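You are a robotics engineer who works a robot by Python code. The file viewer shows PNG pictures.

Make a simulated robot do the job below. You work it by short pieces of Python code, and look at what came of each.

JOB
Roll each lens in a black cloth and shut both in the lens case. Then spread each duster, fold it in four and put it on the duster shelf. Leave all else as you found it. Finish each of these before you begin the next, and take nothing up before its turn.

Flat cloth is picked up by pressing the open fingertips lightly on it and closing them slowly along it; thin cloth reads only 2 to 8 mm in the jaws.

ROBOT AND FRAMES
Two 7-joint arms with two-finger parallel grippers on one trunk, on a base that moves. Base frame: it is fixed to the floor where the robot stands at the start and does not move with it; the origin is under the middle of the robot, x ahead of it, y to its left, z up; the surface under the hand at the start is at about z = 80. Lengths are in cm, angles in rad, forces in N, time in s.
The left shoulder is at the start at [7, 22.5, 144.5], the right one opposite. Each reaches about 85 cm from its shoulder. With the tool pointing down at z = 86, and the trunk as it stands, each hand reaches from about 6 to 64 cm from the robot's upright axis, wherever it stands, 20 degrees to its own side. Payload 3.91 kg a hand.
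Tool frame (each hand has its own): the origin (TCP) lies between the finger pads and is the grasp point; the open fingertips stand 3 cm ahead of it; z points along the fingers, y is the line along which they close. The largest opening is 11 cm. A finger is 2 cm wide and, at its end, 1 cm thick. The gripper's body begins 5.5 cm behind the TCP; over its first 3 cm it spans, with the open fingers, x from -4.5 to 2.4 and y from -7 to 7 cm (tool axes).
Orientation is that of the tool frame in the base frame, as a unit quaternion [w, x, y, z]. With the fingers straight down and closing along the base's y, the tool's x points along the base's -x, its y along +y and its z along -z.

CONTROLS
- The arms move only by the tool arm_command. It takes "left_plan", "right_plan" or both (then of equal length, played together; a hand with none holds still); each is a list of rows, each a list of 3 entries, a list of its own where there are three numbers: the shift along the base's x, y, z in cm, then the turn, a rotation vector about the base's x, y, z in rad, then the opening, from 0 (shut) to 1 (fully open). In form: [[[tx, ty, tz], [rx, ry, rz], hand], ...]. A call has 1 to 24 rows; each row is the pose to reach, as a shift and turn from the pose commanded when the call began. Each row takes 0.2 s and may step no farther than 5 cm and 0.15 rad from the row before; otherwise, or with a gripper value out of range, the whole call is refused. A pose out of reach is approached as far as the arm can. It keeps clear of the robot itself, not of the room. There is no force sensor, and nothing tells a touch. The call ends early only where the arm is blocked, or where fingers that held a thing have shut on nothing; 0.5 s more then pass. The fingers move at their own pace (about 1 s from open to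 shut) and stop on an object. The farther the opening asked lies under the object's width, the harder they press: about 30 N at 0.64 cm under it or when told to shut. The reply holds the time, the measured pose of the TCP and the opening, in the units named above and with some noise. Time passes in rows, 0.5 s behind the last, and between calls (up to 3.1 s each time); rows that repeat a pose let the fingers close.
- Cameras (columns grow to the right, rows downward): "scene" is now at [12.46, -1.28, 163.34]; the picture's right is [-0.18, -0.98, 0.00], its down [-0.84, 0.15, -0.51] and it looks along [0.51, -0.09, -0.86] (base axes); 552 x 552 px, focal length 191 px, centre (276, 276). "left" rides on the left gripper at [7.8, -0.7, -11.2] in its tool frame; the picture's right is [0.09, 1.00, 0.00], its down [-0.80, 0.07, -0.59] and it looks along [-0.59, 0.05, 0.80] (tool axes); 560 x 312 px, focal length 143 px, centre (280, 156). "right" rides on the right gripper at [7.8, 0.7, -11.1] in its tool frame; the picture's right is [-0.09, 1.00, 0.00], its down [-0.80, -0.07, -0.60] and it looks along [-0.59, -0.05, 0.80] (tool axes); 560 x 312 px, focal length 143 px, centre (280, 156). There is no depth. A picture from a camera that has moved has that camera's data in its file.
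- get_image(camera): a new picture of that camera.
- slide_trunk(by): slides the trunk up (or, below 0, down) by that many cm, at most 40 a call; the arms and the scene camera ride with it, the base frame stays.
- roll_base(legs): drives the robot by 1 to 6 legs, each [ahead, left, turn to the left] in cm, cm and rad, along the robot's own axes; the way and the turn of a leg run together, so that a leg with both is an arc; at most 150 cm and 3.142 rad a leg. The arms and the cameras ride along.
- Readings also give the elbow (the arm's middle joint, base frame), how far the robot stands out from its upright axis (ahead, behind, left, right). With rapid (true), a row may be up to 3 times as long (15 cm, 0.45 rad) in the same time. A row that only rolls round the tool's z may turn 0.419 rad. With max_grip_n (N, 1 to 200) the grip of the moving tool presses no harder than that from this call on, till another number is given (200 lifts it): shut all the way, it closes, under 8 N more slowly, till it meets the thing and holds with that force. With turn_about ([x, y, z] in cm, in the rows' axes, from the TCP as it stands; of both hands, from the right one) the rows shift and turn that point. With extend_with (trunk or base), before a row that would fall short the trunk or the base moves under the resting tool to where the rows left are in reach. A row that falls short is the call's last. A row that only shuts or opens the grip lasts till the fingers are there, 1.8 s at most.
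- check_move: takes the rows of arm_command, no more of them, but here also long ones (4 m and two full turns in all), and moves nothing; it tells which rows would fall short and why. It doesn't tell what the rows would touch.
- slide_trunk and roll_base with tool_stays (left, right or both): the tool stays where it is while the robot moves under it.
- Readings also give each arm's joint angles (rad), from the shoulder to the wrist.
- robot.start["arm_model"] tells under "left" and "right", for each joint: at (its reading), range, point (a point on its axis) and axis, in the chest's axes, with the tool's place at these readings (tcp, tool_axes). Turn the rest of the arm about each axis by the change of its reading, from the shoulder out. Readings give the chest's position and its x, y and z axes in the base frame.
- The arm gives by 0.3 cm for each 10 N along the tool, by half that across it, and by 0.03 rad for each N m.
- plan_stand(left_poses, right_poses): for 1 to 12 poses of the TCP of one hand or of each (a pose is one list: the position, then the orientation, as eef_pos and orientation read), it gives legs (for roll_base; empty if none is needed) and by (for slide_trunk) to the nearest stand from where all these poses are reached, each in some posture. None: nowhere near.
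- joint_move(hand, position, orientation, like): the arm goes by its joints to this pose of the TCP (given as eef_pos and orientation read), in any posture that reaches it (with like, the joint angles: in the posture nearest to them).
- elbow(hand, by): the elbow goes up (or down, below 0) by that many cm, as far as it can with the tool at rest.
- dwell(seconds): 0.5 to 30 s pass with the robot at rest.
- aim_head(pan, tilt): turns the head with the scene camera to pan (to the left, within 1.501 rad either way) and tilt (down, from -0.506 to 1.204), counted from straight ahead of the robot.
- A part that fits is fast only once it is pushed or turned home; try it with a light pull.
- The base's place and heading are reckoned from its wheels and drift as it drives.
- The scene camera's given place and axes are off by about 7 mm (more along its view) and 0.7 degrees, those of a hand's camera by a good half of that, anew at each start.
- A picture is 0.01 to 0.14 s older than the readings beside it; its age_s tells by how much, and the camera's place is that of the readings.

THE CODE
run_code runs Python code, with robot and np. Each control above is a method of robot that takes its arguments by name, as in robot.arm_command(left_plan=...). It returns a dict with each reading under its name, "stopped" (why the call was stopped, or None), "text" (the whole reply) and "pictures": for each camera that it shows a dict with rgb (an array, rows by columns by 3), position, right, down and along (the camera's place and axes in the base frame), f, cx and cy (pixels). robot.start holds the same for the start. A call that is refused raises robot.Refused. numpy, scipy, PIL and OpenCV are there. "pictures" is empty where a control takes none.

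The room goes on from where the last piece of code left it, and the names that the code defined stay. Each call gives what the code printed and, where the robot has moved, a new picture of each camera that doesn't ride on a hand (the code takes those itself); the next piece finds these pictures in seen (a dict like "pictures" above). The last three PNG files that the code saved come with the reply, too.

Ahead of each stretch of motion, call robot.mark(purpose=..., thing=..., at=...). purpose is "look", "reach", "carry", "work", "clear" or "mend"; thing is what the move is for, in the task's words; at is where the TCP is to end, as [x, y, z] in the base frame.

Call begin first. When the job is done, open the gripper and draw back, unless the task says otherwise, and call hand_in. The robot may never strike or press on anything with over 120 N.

Request:
begin()

```text
The code runs in /workdir/runs/start0.
time_s: 0.0
left_eef_pos: [34.83, 14.08, 100.52]
left_orientation: [0.0, 0.0, 1.0, 0.0]
left_width: 11.01
left_joint angles: [-0.298, 0.033, -0.22, 2.046, -0.188, -1.749, 0.407]
left_elbow: [0.0, 23.1, 115.3]
right_eef_pos: [41.75, -14.99, 98.47]
right_orientation: [-0.001, 0.0, 1.0, 0.0]
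right_width: 11.01
right_joint angles: [-0.087, 0.003, -0.185, 1.799, -0.093, -1.712, 0.278]
right_elbow: [6.4, -22.2, 114.4]
trunk travel left (down, up): [-94.0, 0.0]
robot x, y, heading: [0.16, 0.06, -0.003]
stands out: [46.0, 26.0, 29.0, 28.0]
chest position: [0.32, -0.0, 144.48]
chest axes: [[1.0, 0.0, -0.0022], [0.0, 1.0, 0.0], [0.0022, 0.0, 1.0]]
head pan, tilt: [-0.178, 1.028]
at 0 s; pictures: scene
```

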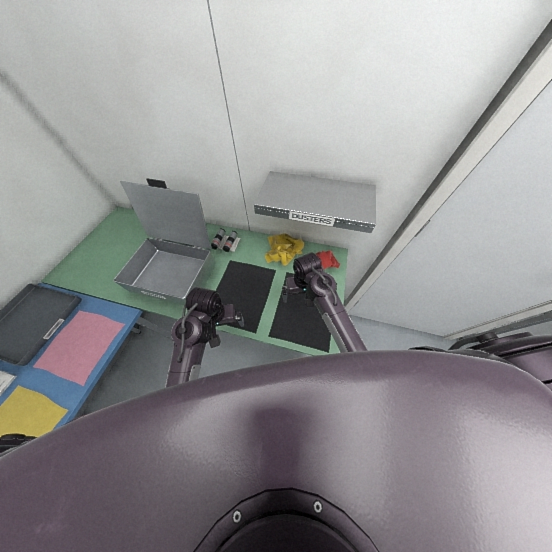

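```python
import numpy as np, json
from PIL import Image
print(robot.start.keys())
for k,v in robot.start.items():
    if k not in('pictures',): print(k, v)
P={}
for c in ['scene','left','right']:
    r=robot.get_image(camera=c)
    p=r['pictures'][c]
    P[c]=p
    print(c,{k:v for k,v in p.items() if k!='rgb'})
im=Image.fromarray(P['scene']['rgb'])
im.crop((90,150,400,380)).resize((1240,920),Image.LANCZOS).save('a.png')
Image.fromarray(P['left']['rgb']).resize((1120,624),Image.LANCZOS).save('b.png')
Image.fromarray(P['right']['rgb']).resize((1120,624),Image.LANCZOS).save('c.png')
```

```text
dict_keys(['stopped', 'text', 'time_s', 'left_eef_pos', 'left_orientation', 'left_width', 'left_joint angles', 'left_elbow', 'right_eef_pos', 'right_orientation', 'right_width', 'right_joint angles', 'right_elbow', 'trunk travel left (down, up)', 'robot x, y, heading', 'stands out', 'chest position', 'chest axes', 'head pan, tilt', 'pictures', 'arm_model'])
stopped None
text time_s: 0.0
left_eef_pos: [34.83, 14.08, 100.52]
left_orientation: [0.0, 0.0, 1.0, 0.0]
left_width: 11.01
left_joint angles: [-0.298, 0.033, -0.22, 2.046, -0.188, -1.749, 0.407]
left_elbow: [0.0, 23.1, 115.3]
right_eef_pos: [41.75, -14.99, 98.47]
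right_orientation: [-0.001, 0.0, 1.0, 0.0]
right_width: 11.01
right_joint angles: [-0.087, 0.003, -0.185, 1.799, -0.093, -1.712, 0.278]
right_elbow: [6.4, -22.2, 114.4]
trunk travel left (down, up): [-94.0, 0.0]
robot x, y, heading: [0.16, 0.06, -0.003]
stands out: [46.0, 26.0, 29.0, 28.0]
chest position: [0.32, -0.0, 144.48]
chest axes: [[1.0, 0.0, -0.0022], [0.0, 1.0, 0.0], [0.0022, 0.0, 1.0]]
head pan, tilt: [-0.178, 1.028]
time_s 0.0
left_eef_pos [34.83, 14.08, 100.52]
left_orientation [0.0, 0.0, 1.0, 0.0]
left_width 11.01
left_joint angles [-0.298, 0.033, -0.22, 2.046, -0.188, -1.749, 0.407]
left_elbow [0.0, 23.1, 115.3]
right_eef_pos [41.75, -14.99, 98.47]
right_orientation [-0.001, 0.0, 1.0, 0.0]
right_width 11.01
right_joint angles [-0.087, 0.003, -0.185, 1.799, -0.093, -1.712, 0.278]
right_elbow [6.4, -22.2, 114.4]
trunk travel left (down, up) [-94.0, 0.0]
robot x, y, heading [0.16, 0.06, -0.003]
stands out [46.0, 26.0, 29.0, 28.0]
chest position [0.32, -0.0, 144.48]
chest axes [[1.0, 0.0, -0.0022], [0.0, 1.0, 0.0], [0.0022, 0.0, 1.0]]
head pan, tilt [-0.178, 1.028]
arm_model {'left': {'at': [-0.29845, 0.03368, -0.21939, 2.04553, -0.18937, -1.74882, 0.40596], 'range': [[-1.15192, 2.96706], [-0.40143, 2.56563], [-2.56563, 2.56563], [0.03491, 2.51327], [-1.46608, 1.46608], [-2.00713, 2.00713], [-3.00197, 3.00197]], 'point': [[6.68, 15.5, 0.03], [6.68, 22.5, 0.03], [4.05, 22.8, -8.57], [-0.21, 23.08, -29.23], [27.53, 16.99, -26.14], [34.31, 14.07, -24.79], [34.33, 14.07, -30.29]], 'axis': [[0.0, -1.0, 0.0], [0.9565, 0.0, -0.2918], [0.2917, -0.0337, 0.9559], [-0.2177, -0.9755, 0.032], [-0.1663, 0.0694, 0.9836], [-0.3949, -0.9187, -0.0019], [-0.0037, -0.0005, 1.0]], 'slides': [False, False, False, False, False, False, False], 'tcp': [34.38, 14.08, -43.79], 'tool_axes':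 [[-1.0, -0.0001, -0.0037], [-0.0001, 1.0, 0.0005], [0.0037, 0.0005, -1.0]]}, 'right': {'at': [-0.08692, 0.00367, -0.1857, 1.79961, -0.09338, -1.71287, 0.27768], 'range': [[-1.15192, 2.96706], [-0.40143, 2.56563], [-2.56563, 2.56563], [0.03491, 2.51327], [-1.46608, 1.46608], [-2.00713, 2.00713], [-3.00197, 3.00197]], 'point': [[6.68, -15.5, 0.03], [6.68, -22.5, 0.03], [5.91, -22.53, -8.93], [6.1, -22.24, -30.03], [34.1, -17.01, -27.89], [41.24, -14.98, -26.81], [41.26, -14.98, -32.31]], 'axis': [[0.0, -1.0, 0.0], [-0.9964, 0.0, 0.0846], [-0.0846, -0.0037, -0.9964], [0.1843, -0.9828, -0.012], [0.1396, 0.0383, -0.9895], [0.2742, -0.9617, 0.0015], [0.0035, -0.0006, -1.0]], 'slides': [False, False, False, False, False, False, False], 'tcp': [41.3, -14.99, -45.81], 'tool_axes': [[-1.0, 0.0, -0.0035], [0.0, 1.0, -0.0006], [0.0035, -0.0006, -1.0]]}}
scene {'position': array([ 12.46,  -1.28, 163.34]), 'right': array([-1.767e-01, -9.843e-01,  4.000e-04]), 'down': array([-0.8439,  0.1513, -0.5147]), 'along': array([ 0.5065, -0.0913, -0.8574]), 'f': 190.7, 'cx': 276.0, 'cy': 276.0, 'age_s': 0.11}
left {'position': array([ 27.  ,  13.36, 111.65]), 'right': array([-0.0876,  0.9961,  0.0019]), 'down': array([0.8016, 0.0693, 0.5939]), 'along': array([ 0.5914,  0.0535, -0.8045]), 'f': 142.8, 'cx': 280.0, 'cy': 156.0, 'age_s': 0.108}
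right {'position': array([ 33.93, -14.29, 109.56]), 'right': array([8.840e-02, 9.961e-01, 6.000e-04]), 'down': array([ 0.8017, -0.0716,  0.5935]), 'along': array([ 0.5912, -0.0519, -0.8049]), 'f': 142.8, 'cx': 280.0, 'cy': 156.0, 'age_s': 0.106}
at 0 s; pictures: a.png, b.png, c.png
```

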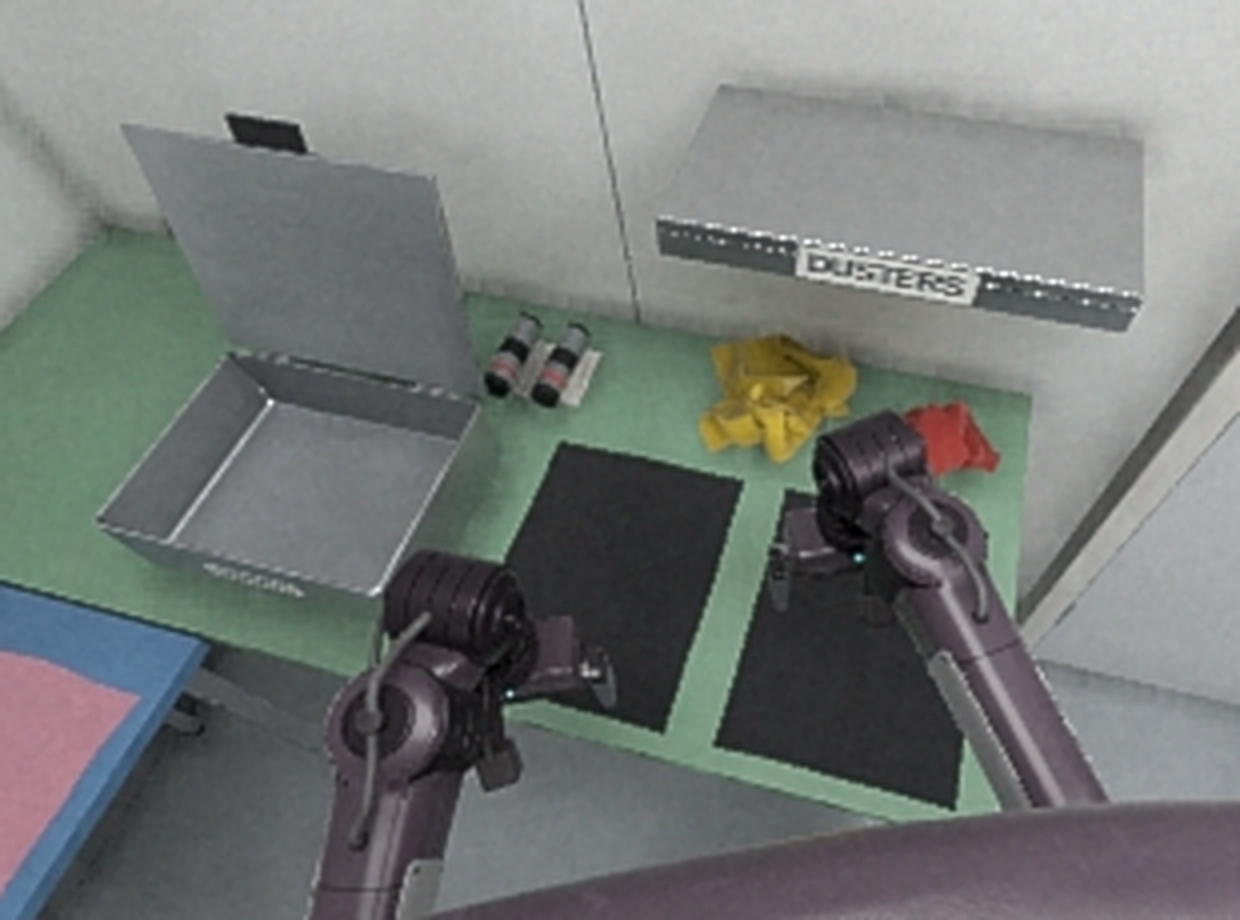

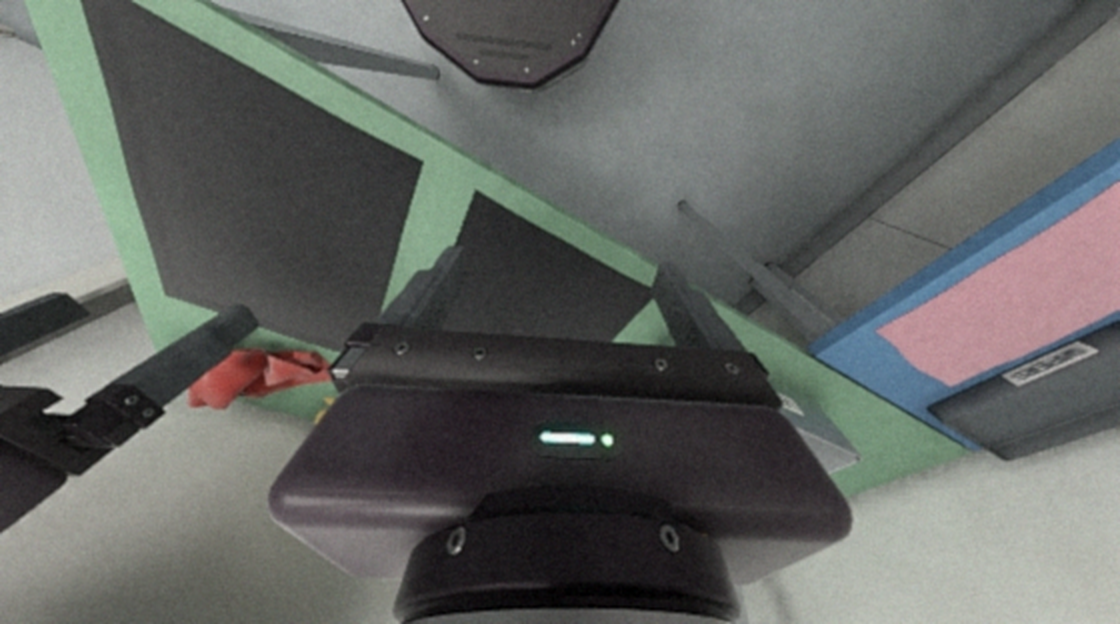

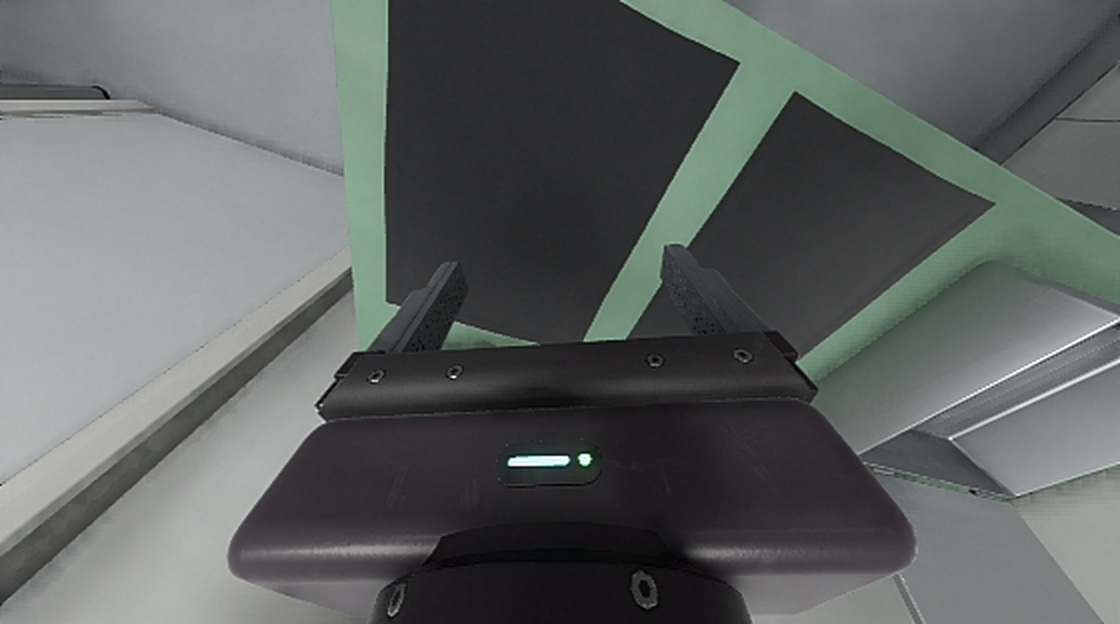

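```python
import cv2
from scipy.spatial.transform import Rotation as Rot
def ray(p,u,v):
    d=np.array(p['along'])+np.array(p['right'])*(u-p['cx'])/p['f']+np.array(p['down'])*(v-p['cy'])/p['f']
    return np.array(p['position'],float),d/np.linalg.norm(d)
def onz(p,u,v,z):
    o,d=ray(p,u,v); return o+d*(z-o[2])/d[2]
def proj(p,X):
    X=np.asarray(X,float)-p['position']
    w=X@p['along']
    return np.stack([p['cx']+p['f']*(X@p['right'])/w,p['cy']+p['f']*(X@p['down'])/w],-1)
def tri(*obs):
    A=np.zeros((3,3));b=np.zeros(3)
    for p,u,v in obs:
        o,d=ray(p,u,v);M=np.eye(3)-np.outer(d,d);A+=M;b+=M@o
    X=np.linalg.solve(A,b)
    return X,[np.round(proj(p,X)-[u,v],1) for p,u,v in obs]
def snap(c,n=4):
    ims=[]
    for i in range(n):
        p=robot.get_image(camera=c)['pictures'][c]; ims.append(p['rgb'].astype(float))
    p=dict(p); p['rgb']=np.clip(np.mean(ims,0),0,255).astype(np.uint8); return p
def crop(p,box,s,fn,gam=1.0,grid=10):
    a=p['rgb'].astype(float)/255
    a=(a**gam*255).astype(np.uint8)
    x0,y0,x1,y1=box
    im=np.array(Image.fromarray(a).crop(box).resize((int((x1-x0)*s),int((y1-y0)*s)),Image.BICUBIC))
    if grid:
      for x in range((x0//grid+1)*grid,x1,grid):
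        X=int((x-x0+0.5)*s); cv2.line(im,(X,0),(X,8),(255,255,0),1); cv2.putText(im,str(x),(X-12,20),0,0.35,(255,255,0),1)
      for y in range((y0//grid+1)*grid,y1,grid):
        Y=int((y-y0+0.5)*s); cv2.line(im,(0,Y),(8,Y),(255,255,0),1); cv2.putText(im,str(y),(10,Y+4),0,0.35,(255,255,0),1)
    Image.fromarray(im).save(fn)
S0=snap('scene',8);L0=snap('left',8);R0=snap('right',8)
crop(S0,(190,210,260,280),14,'a.png')
crop(S0,(0,160,260,460),4,'b.png',grid=20)
crop(S0,(240,160,390,290),8,'c.png')
# table height by triangulation of cloth corners
def sc(x,y): return (90+x/4-.5,150+y/4-.5)
print(tri((S0,*sc(717,744)),(L0,423/2-.5,161/2-.5),(R0,739/2-.5,63/2-.5)))
print(tri((S0,*sc(666,732)),(L0,476/2-.5,190/2-.5),(R0,794/2-.5,92/2-.5)))
print(tri((L0,653/2-.5,289/2-.5),(R0,996/2-.5,204/2-.5)))
print(tri((L0,165/2-.5,294/2-.5),(R0,386/2-.5,301/2-.5)))
```

```text
(array([32.86943872, -0.66007484, 79.74016824]), [array([-2.6,  0.8]), array([-4.1, -0.5]), array([-4.2,  2. ])])
(array([35.10593176,  4.43683608, 79.88757329]), [array([-2.3,  0.6]), array([-3.7, -0.6]), array([-3.1,  1.6])])
(array([45.18577689, 26.71053729, 81.02772811]), [array([0.1, 1.4]), array([-0.3, -1.8])])
(array([ 52.94438305, -39.13431254,  78.27885317]), [array([-0.1, -0.1]), array([0.1, 0.2])])
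at 0 s; pictures: a.png, b.png, c.png
```

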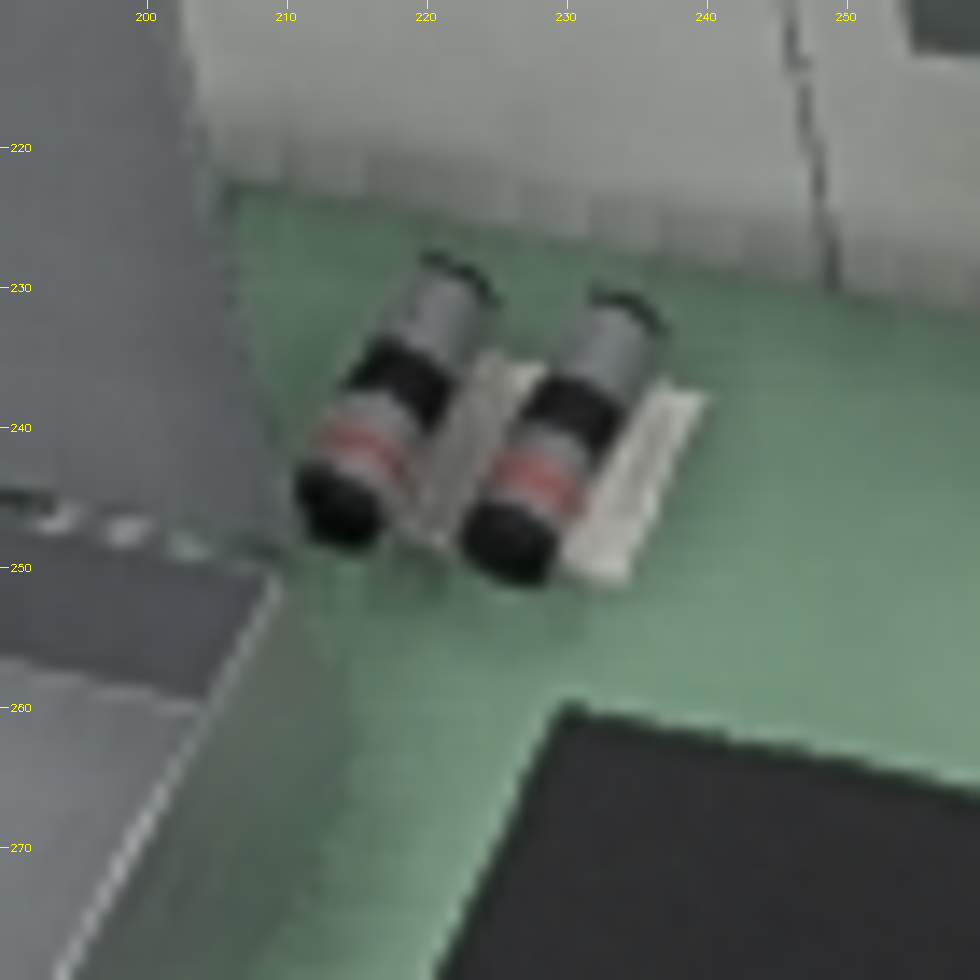

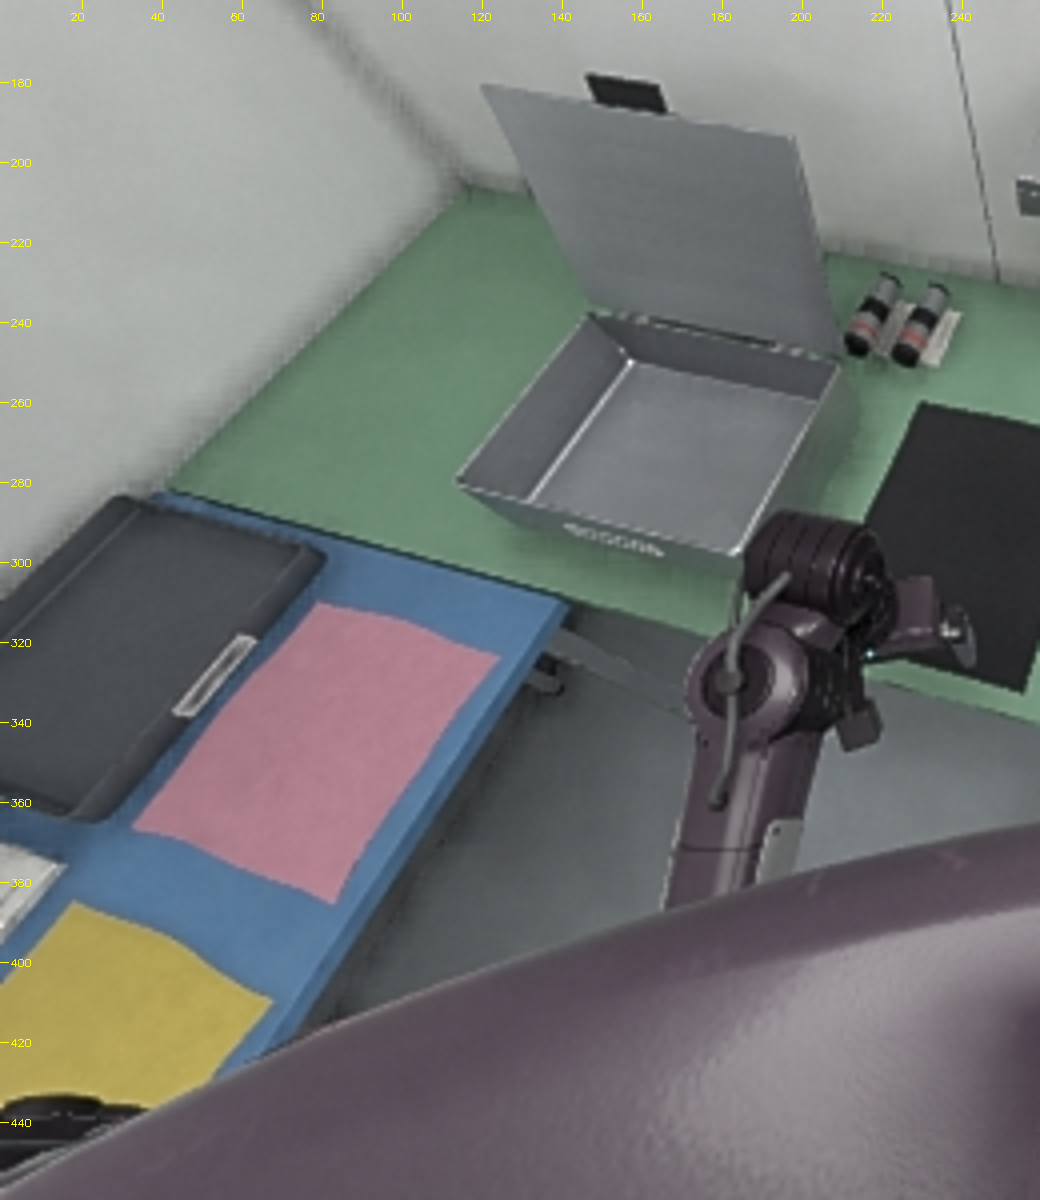

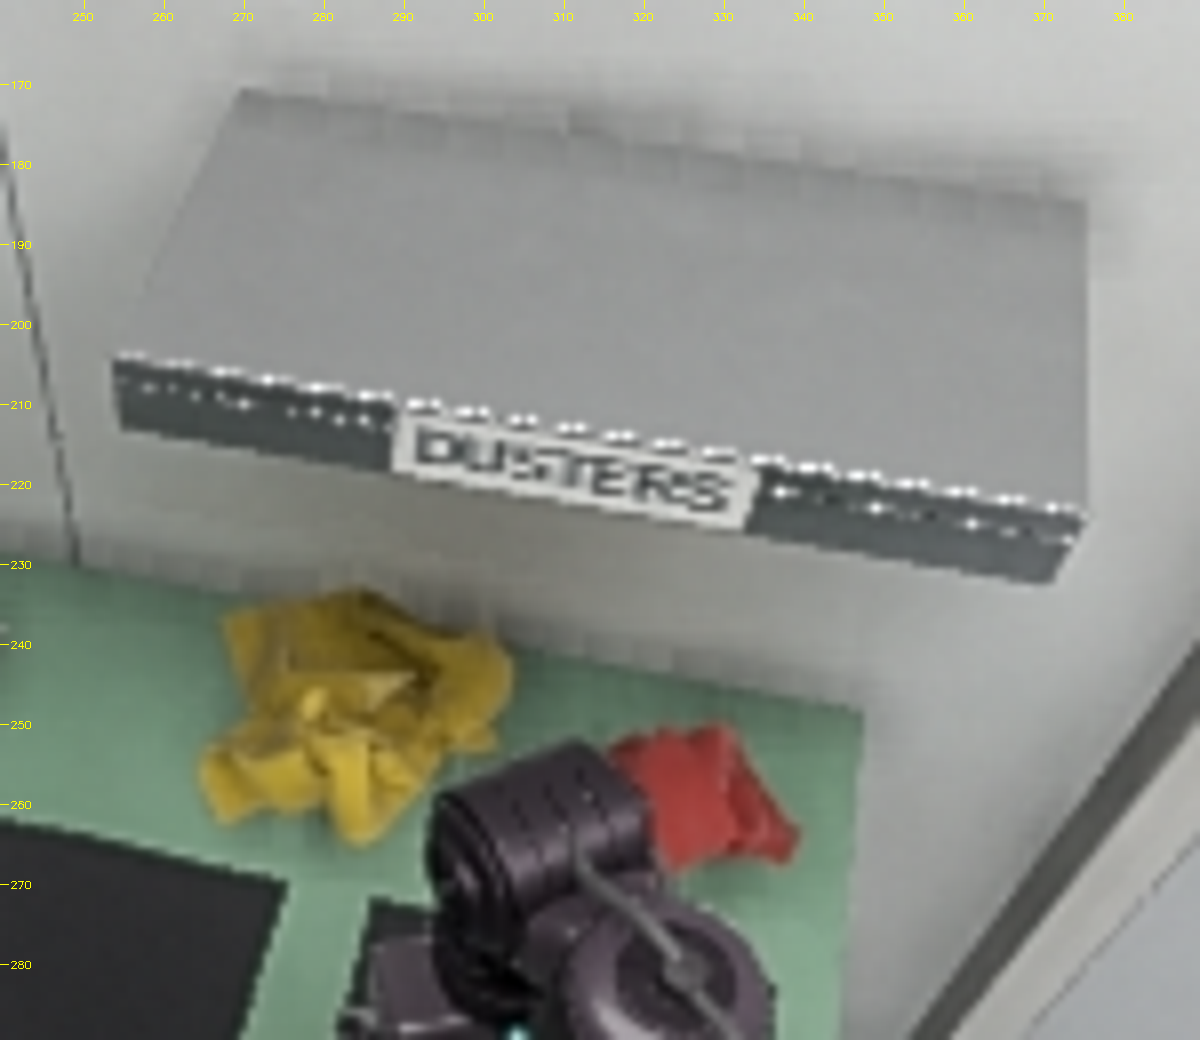

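```python
def rect(p,z,x0,x1,y0,y1,s,fn=None,th=0.0,org=(0,0),gam=1.0,grid=10):
    # top view: picture up = +x', picture left = +y' in a frame turned by th about org
    H=int((x1-x0)*s);W=int((y1-y0)*s)
    xx=x1-(np.arange(H)+.5)/s; yy=y1-(np.arange(W)+.5)/s
    X,Y=np.meshgrid(xx,yy,indexing='ij')
    c,sn=np.cos(th),np.sin(th)
    Pw=np.stack([org[0]+c*X-sn*Y,org[1]+sn*X+c*Y,np.full_like(X,z)],-1)
    uv=proj(p,Pw.reshape(-1,3)).reshape(H,W,2).astype(np.float32)
    w=((Pw-p['position'])@p['along'])
    uv[w<=0]=-100
    a=((p['rgb']/255.)**gam*255).astype(np.uint8)
    im=cv2.remap(a,uv[...,0],uv[...,1],cv2.INTER_CUBIC)
    if grid:
        ov=im.copy()
        for x in np.arange(np.ceil(x0/grid)*grid,x1+.01,grid):
            Yp=int((x1-x)*s); cv2.line(ov,(0,Yp),(W,Yp),(0,255,255),1)
        for y in np.arange(np.ceil(y0/grid)*grid,y1+.01,grid):
            Xp=int((y1-y)*s); cv2.line(ov,(Xp,0),(Xp,H),(0,255,255),1)
        im=cv2.addWeighted(ov,0.3,im,0.7,0)
        for x in np.arange(np.ceil(x0/grid)*grid,x1+.01,grid):
            Yp=int((x1-x)*s); cv2.putText(im,'%g'%x,(2,Yp-2),0,0.45,(255,255,0),1)
        for y in np.arange(np.ceil(y0/grid)*grid,y1+.01,grid):
            Xp=int((y1-y)*s); cv2.putText(im,'%g'%y,(Xp+2,12),0,0.45,(255,255,0),1)
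    if fn: Image.fromarray(im).save(fn)
    return im
rect(S0,80,10,120,-60,110,7,'a.png')
robot.mark(purpose='look',thing='side table and its labels',at=[34.8,14.1,100.5])
r=robot.aim_head(pan=1.15,tilt=0.85)
S1=snap('scene',8)
crop(S1,(0,0,552,552),2,'b.png',grid=50)
```

```text
at 2 s; pictures: scene, a.png, b.png
```

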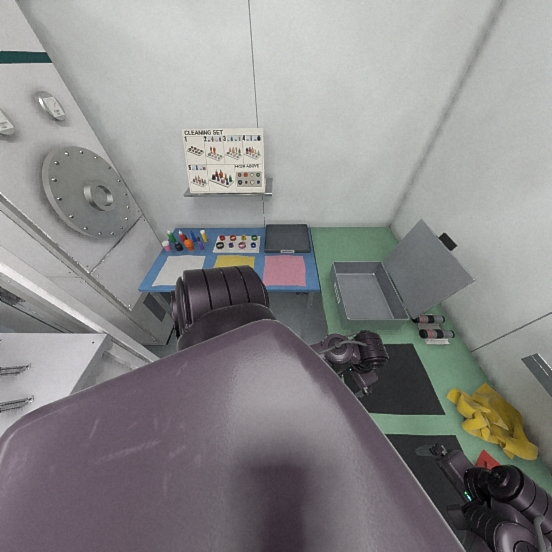

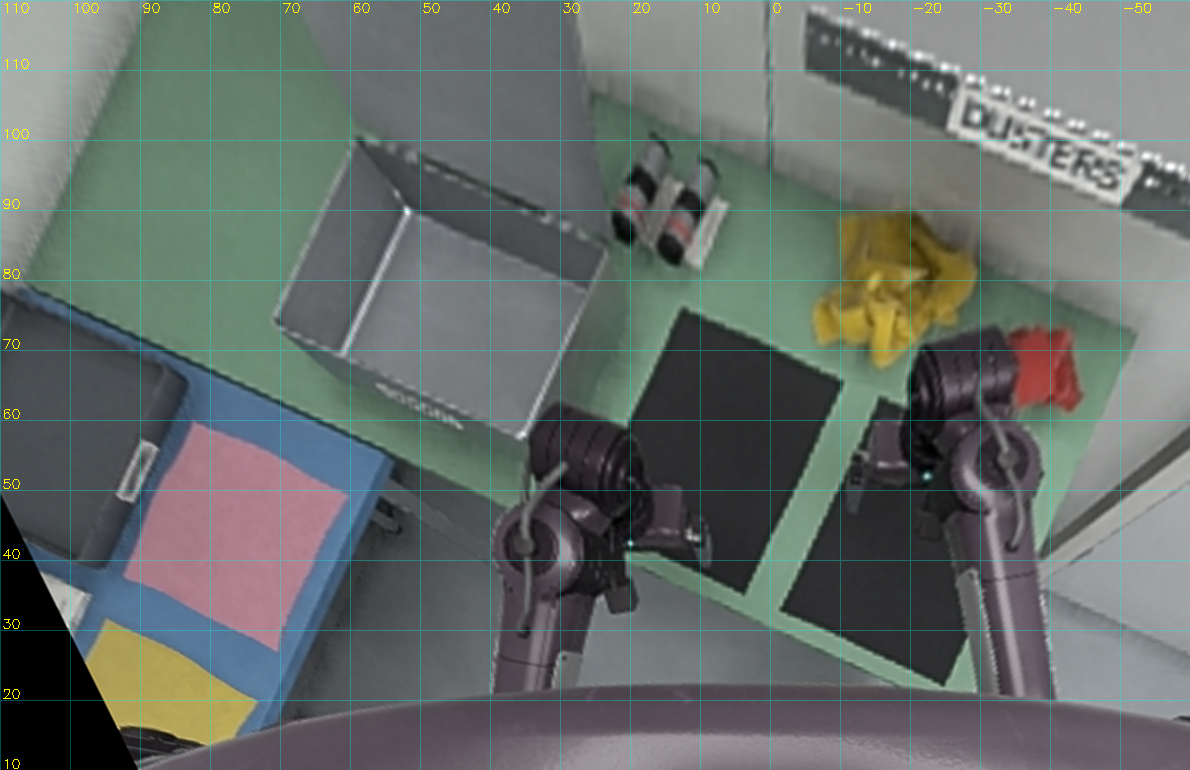

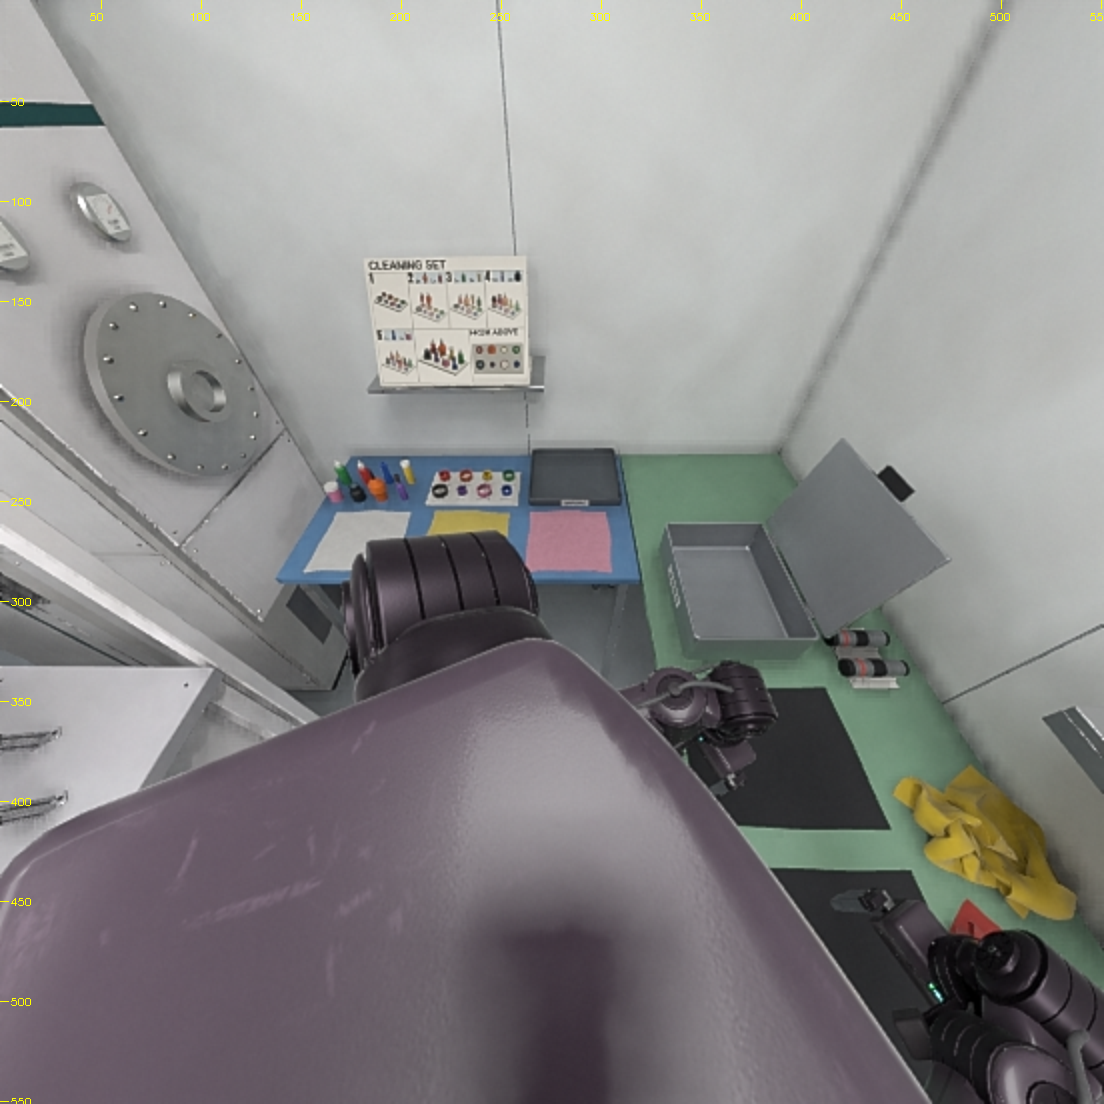

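```python
print(S1['position'],S1['along'])
crop(S1,(320,205,490,355),7,'a.png')
crop(S1,(420,330,552,500),7,'b.png')
TH=-0.42
im=rect(S1,80,20,110,-35,100,8,'c.png',th=TH)
```

```text
[  8.79   7.64 164.74] [ 0.2686  0.6029 -0.7512]
at 2 s; pictures: a.png, b.png, c.png
```

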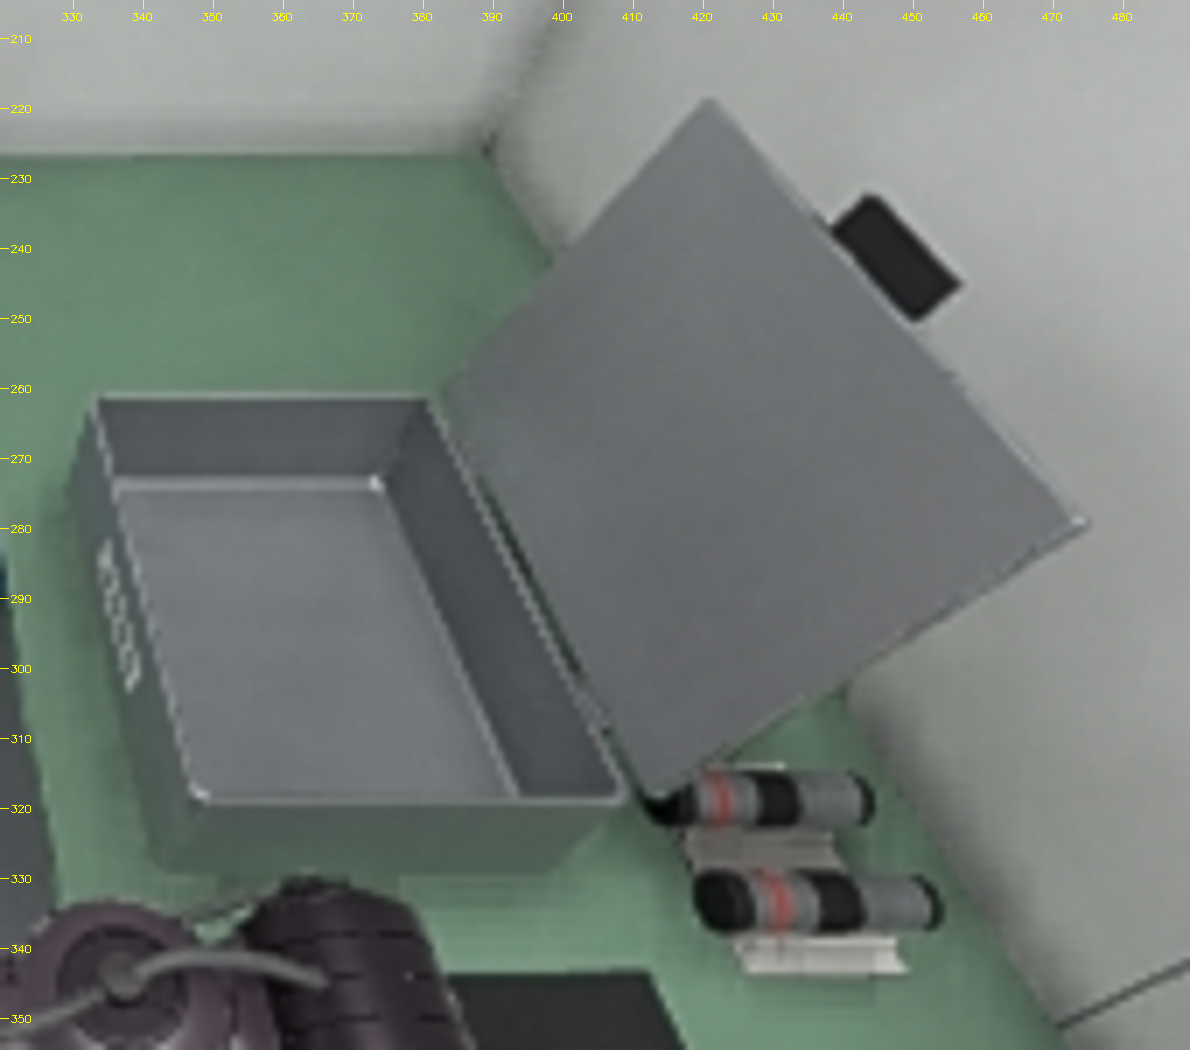

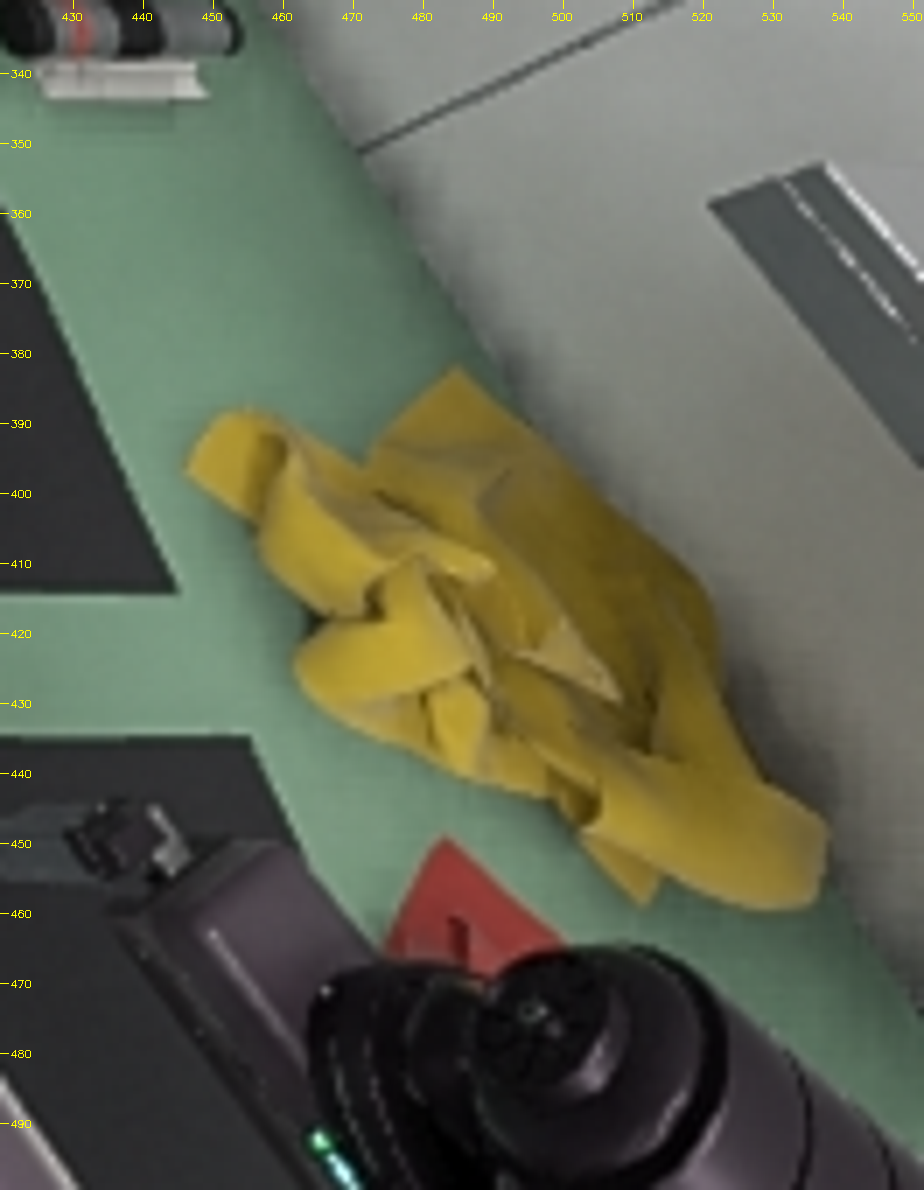

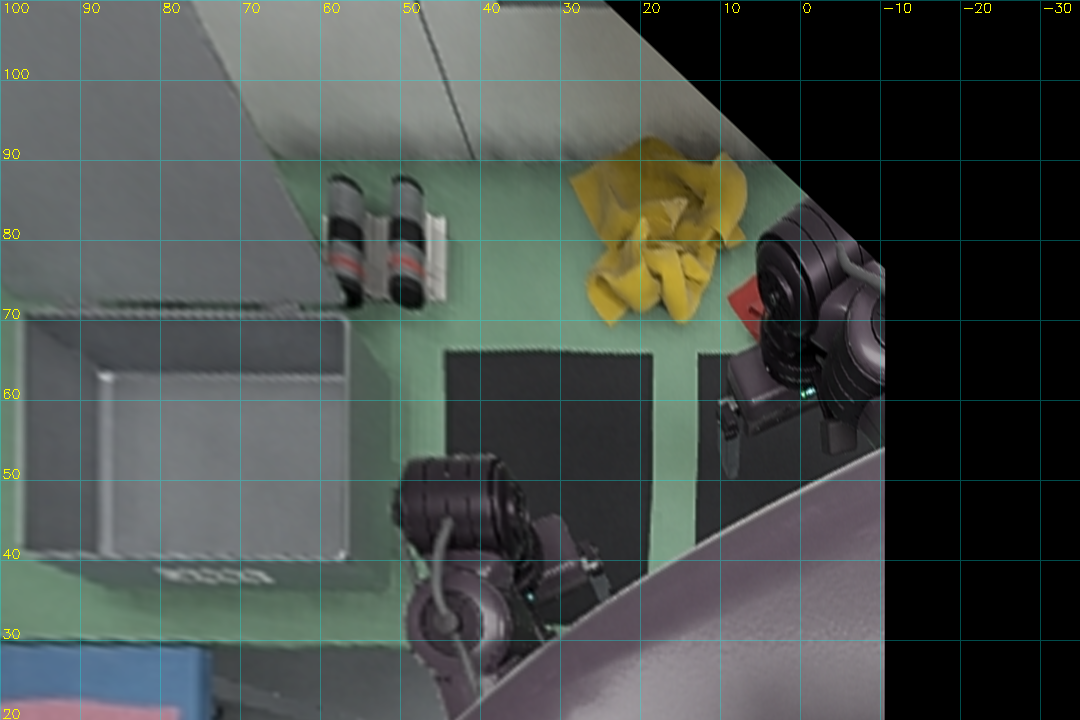

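```python
np.set_printoptions(precision=2,suppress=True,linewidth=160)
def Rz(a): return np.array([[np.cos(a),-np.sin(a),0],[np.sin(a),np.cos(a),0],[0,0,1]])
def T(X): return np.asarray(X,float)@Rz(TH)     # base -> table
def B(X): return np.asarray(X,float)@Rz(TH).T   # table -> base
def onx(p,u,v,x):
    o,d=ray(p,u,v);o=T(o);d=T(d);return o+d*(x-o[0])/d[0]
def ony(p,u,v,y):
    o,d=ray(p,u,v);o=T(o);d=T(d);return o+d*(y-o[1])/d[1]
def tz(p,u,v,z): return T(onz(p,u,v,z))
def cp(box,s,x,y): return (box[0]+x/s,box[1]+y/s)   # pixel-edge convention
c=lambda x,y:cp((240,160),8,x,y)
print('table back',tz(S0,*c(862,712),80),tz(S0,*c(80,568),80))
print('shelf back',onx(S0,*c(243,88),90),onx(S0,*c(1088,203),90))
zs=onx(S0,*c(243,88),90)[2]
print('shelf front',tz(S0,*c(113,357),zs),tz(S0,*c(1087,515),zs))
b=lambda x,y:cp((0,160),4,x,y); a=lambda x,y:cp((320,205),7,x,y)
for n,u0,u1 in [('rim FL',b(457,480),a(96,397)),('rim FR',b(737,554),a(203,800)),('rim BR',b(840,365),a(624,800)),('rim BL',b(590,313),a(428,397)),('lid L',b(481,84),a(709,96)),('lid R',b(795,136),a(1090,523)),('tabL',b(585,73),a(872,192)),('tabR',b(657,83),a(963,285)),('floor BL',b(631,362),a(376,484))]:
    X,e=tri((S0,*u0),(S1,*u1));print(n,T(X),e)
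print('case bottom',tz(S1,*a(160,872),80),tz(S1,*a(545,874),80))
for z in (90,91,92):print(z,tz(S1,*a(203,800),z),tz(S1,*a(624,800),z),tz(S1,*a(96,397),z),tz(S1,*a(428,397),z))
rect(R0,80,20,70,-25,60,12,'a.png',th=TH,grid=5)
rect(L0,80,20,70,-25,60,12,'b.png',th=TH,grid=5)
rect(S0,80,20,95,-25,60,12,'c.png',th=TH,grid=5)
```

```text
table back [ 87.11 -18.71  80.  ] [87.02 38.35 80.  ]
shelf back [ 90.    25.69 116.19] [ 90.   -18.12 116.48]
shelf front [ 67.48  26.01 116.19] [ 67.77 -17.73 116.19]
rim FL [35.82 84.07 91.02] [array([-2.3, -2.2]), array([-0.9,  2.1])]
rim FR [34.44 48.27 93.19] [array([-1.7, -2.1]), array([-1.2,  2.4])]
rim BR [60.45 49.13 91.55] [array([-1.3, -1.9]), array([-1.2,  2.2])]
rim BL [58.84 80.38 94.41] [array([-2.1, -2.3]), array([-1.1,  2.4])]
lid L [ 68.24  83.92 117.43] [array([-2.4, -2.9]), array([-1.4,  2.7])]
lid R [ 69.42  49.93 116.38] [array([-1.6, -2.7]), array([-2.1,  3. ])]
tabL [ 69.24  70.83 119.83] [array([-1.9, -2.8]), array([-1.6,  2.6])]
tabR [ 69.76  63.39 119.55] [array([-1.6, -2.6]), array([-1.7,  2.5])]
floor BL [59.66 81.72 83.44] [array([-1.6, -1.9]), array([-0.9,  2. ])]
case bottom [36.49 51.1  80.  ] [62.47 50.9  80.  ]
90 [36.54 51.08 90.  ] [62.64 51.02 90.  ] [37.07 86.74 90.  ] [63.5  86.64 90.  ]
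91 [36.12 50.54 91.  ] [61.87 50.48 91.  ] [36.64 85.72 91.  ] [62.71 85.63 91.  ]
92 [35.7 50.  92. ] [61.1  49.93 92.  ] [36.21 84.7  92.  ] [61.93 84.61 92.  ]
at 2 s; pictures: a.png, b.png, c.png
```

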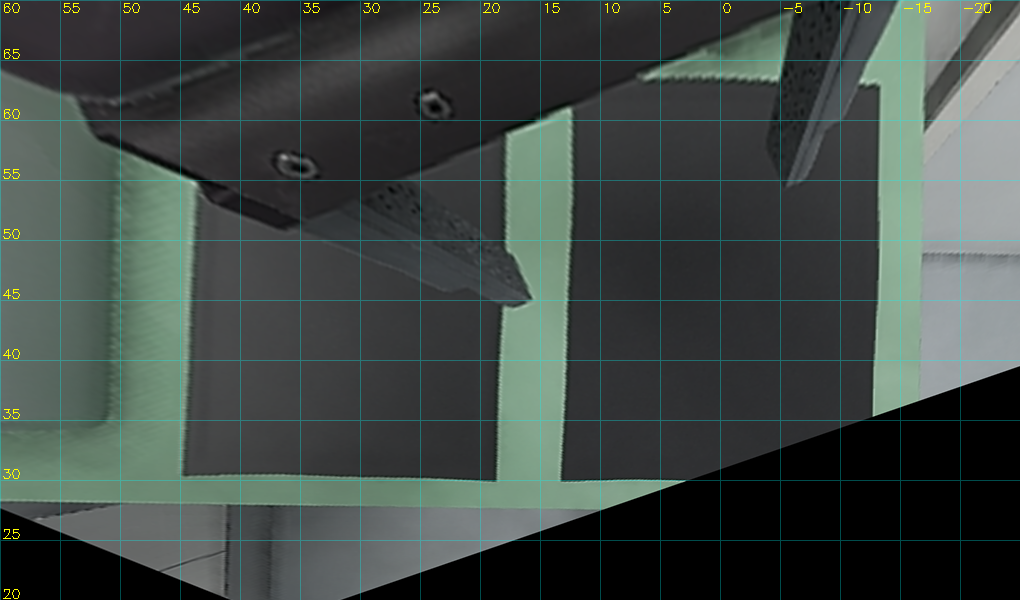

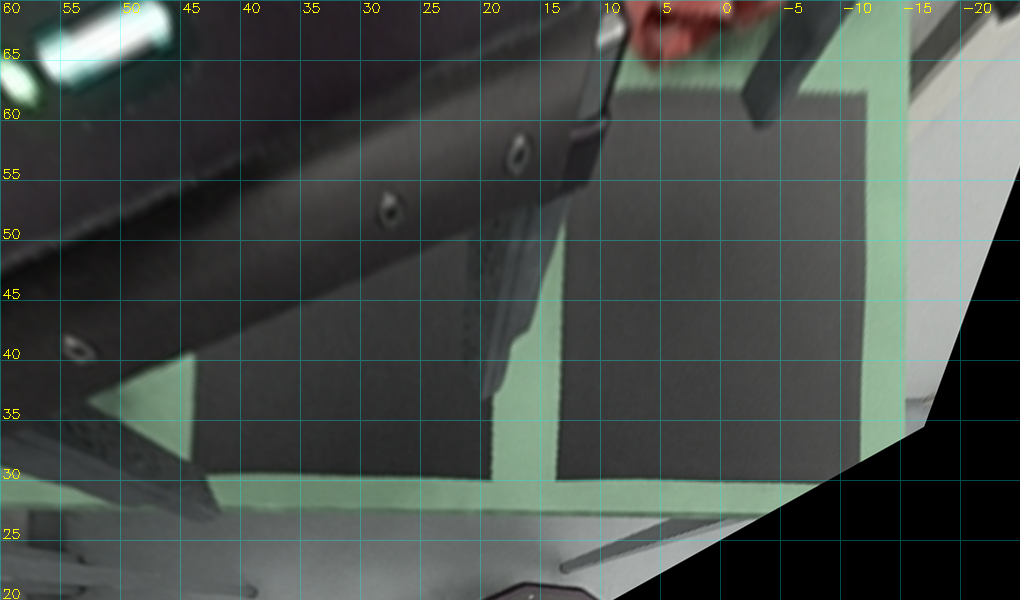

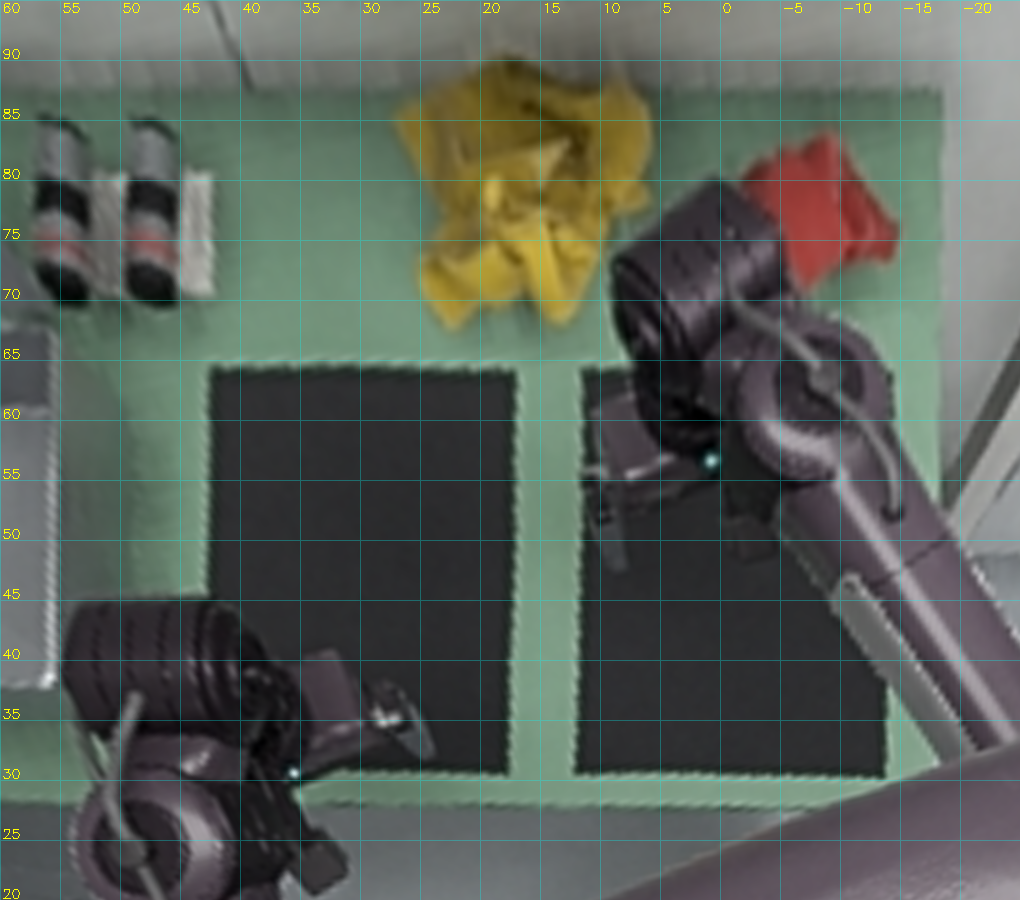

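```python
st=robot.start
def qR(q): return Rot.from_quat([q[1],q[2],q[3],q[0]]).as_matrix()
def Rq(R):
    q=Rot.from_matrix(R).as_quat(); return [float(q[3]),float(q[0]),float(q[1]),float(q[2])]
def cropm(p,box,s,fn,pts,gam=1.0,grid=10):
    crop(p,box,s,fn,gam,grid)
    im=np.array(Image.open(fn))
    for uv in pts:
        cv2.circle(im,(int((uv[0]-box[0])*s),int((uv[1]-box[1])*s)),3,(255,0,0),-1)
    Image.fromarray(im).save(fn)
tips=np.array([[x,y,3] for x in(-1,1) for y in (-6.5,-5.5,5.5,6.5)])
for h,p,fn in(('left',L0,'a.png'),('right',R0,'b.png')):
    Rm=qR(st[h+'_orientation']);X=np.array(st[h+'_eef_pos'])+tips@Rm.T
    print(proj(p,X))
    cropm(p,(180,100,390,200),6,fn,proj(p,X),gam=0.6)
pts=[]
for h in('left','right'):
    Rm=qR(st[h+'_orientation']);X=np.array(st[h+'_eef_pos'])+tips@Rm.T
    pts+=list(proj(S0,X))
cropm(S0,(160,245,350,365),6.5,'c.png',pts,gam=0.6)
```

```text
[[222.48 140.96]
 [231.38 141.62]
 [325.53 148.55]
 [333.76 149.16]
 [219.63 124.62]
 [229.23 125.39]
 [330.54 133.45]
 [339.38 134.15]]
[[226.   149.4 ]
 [234.26 148.78]
 [328.63 141.63]
 [337.53 140.95]
 [220.33 134.38]
 [229.2  133.66]
 [330.77 125.38]
 [340.39 124.59]]
at 2 s; pictures: a.png, b.png, c.png
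```

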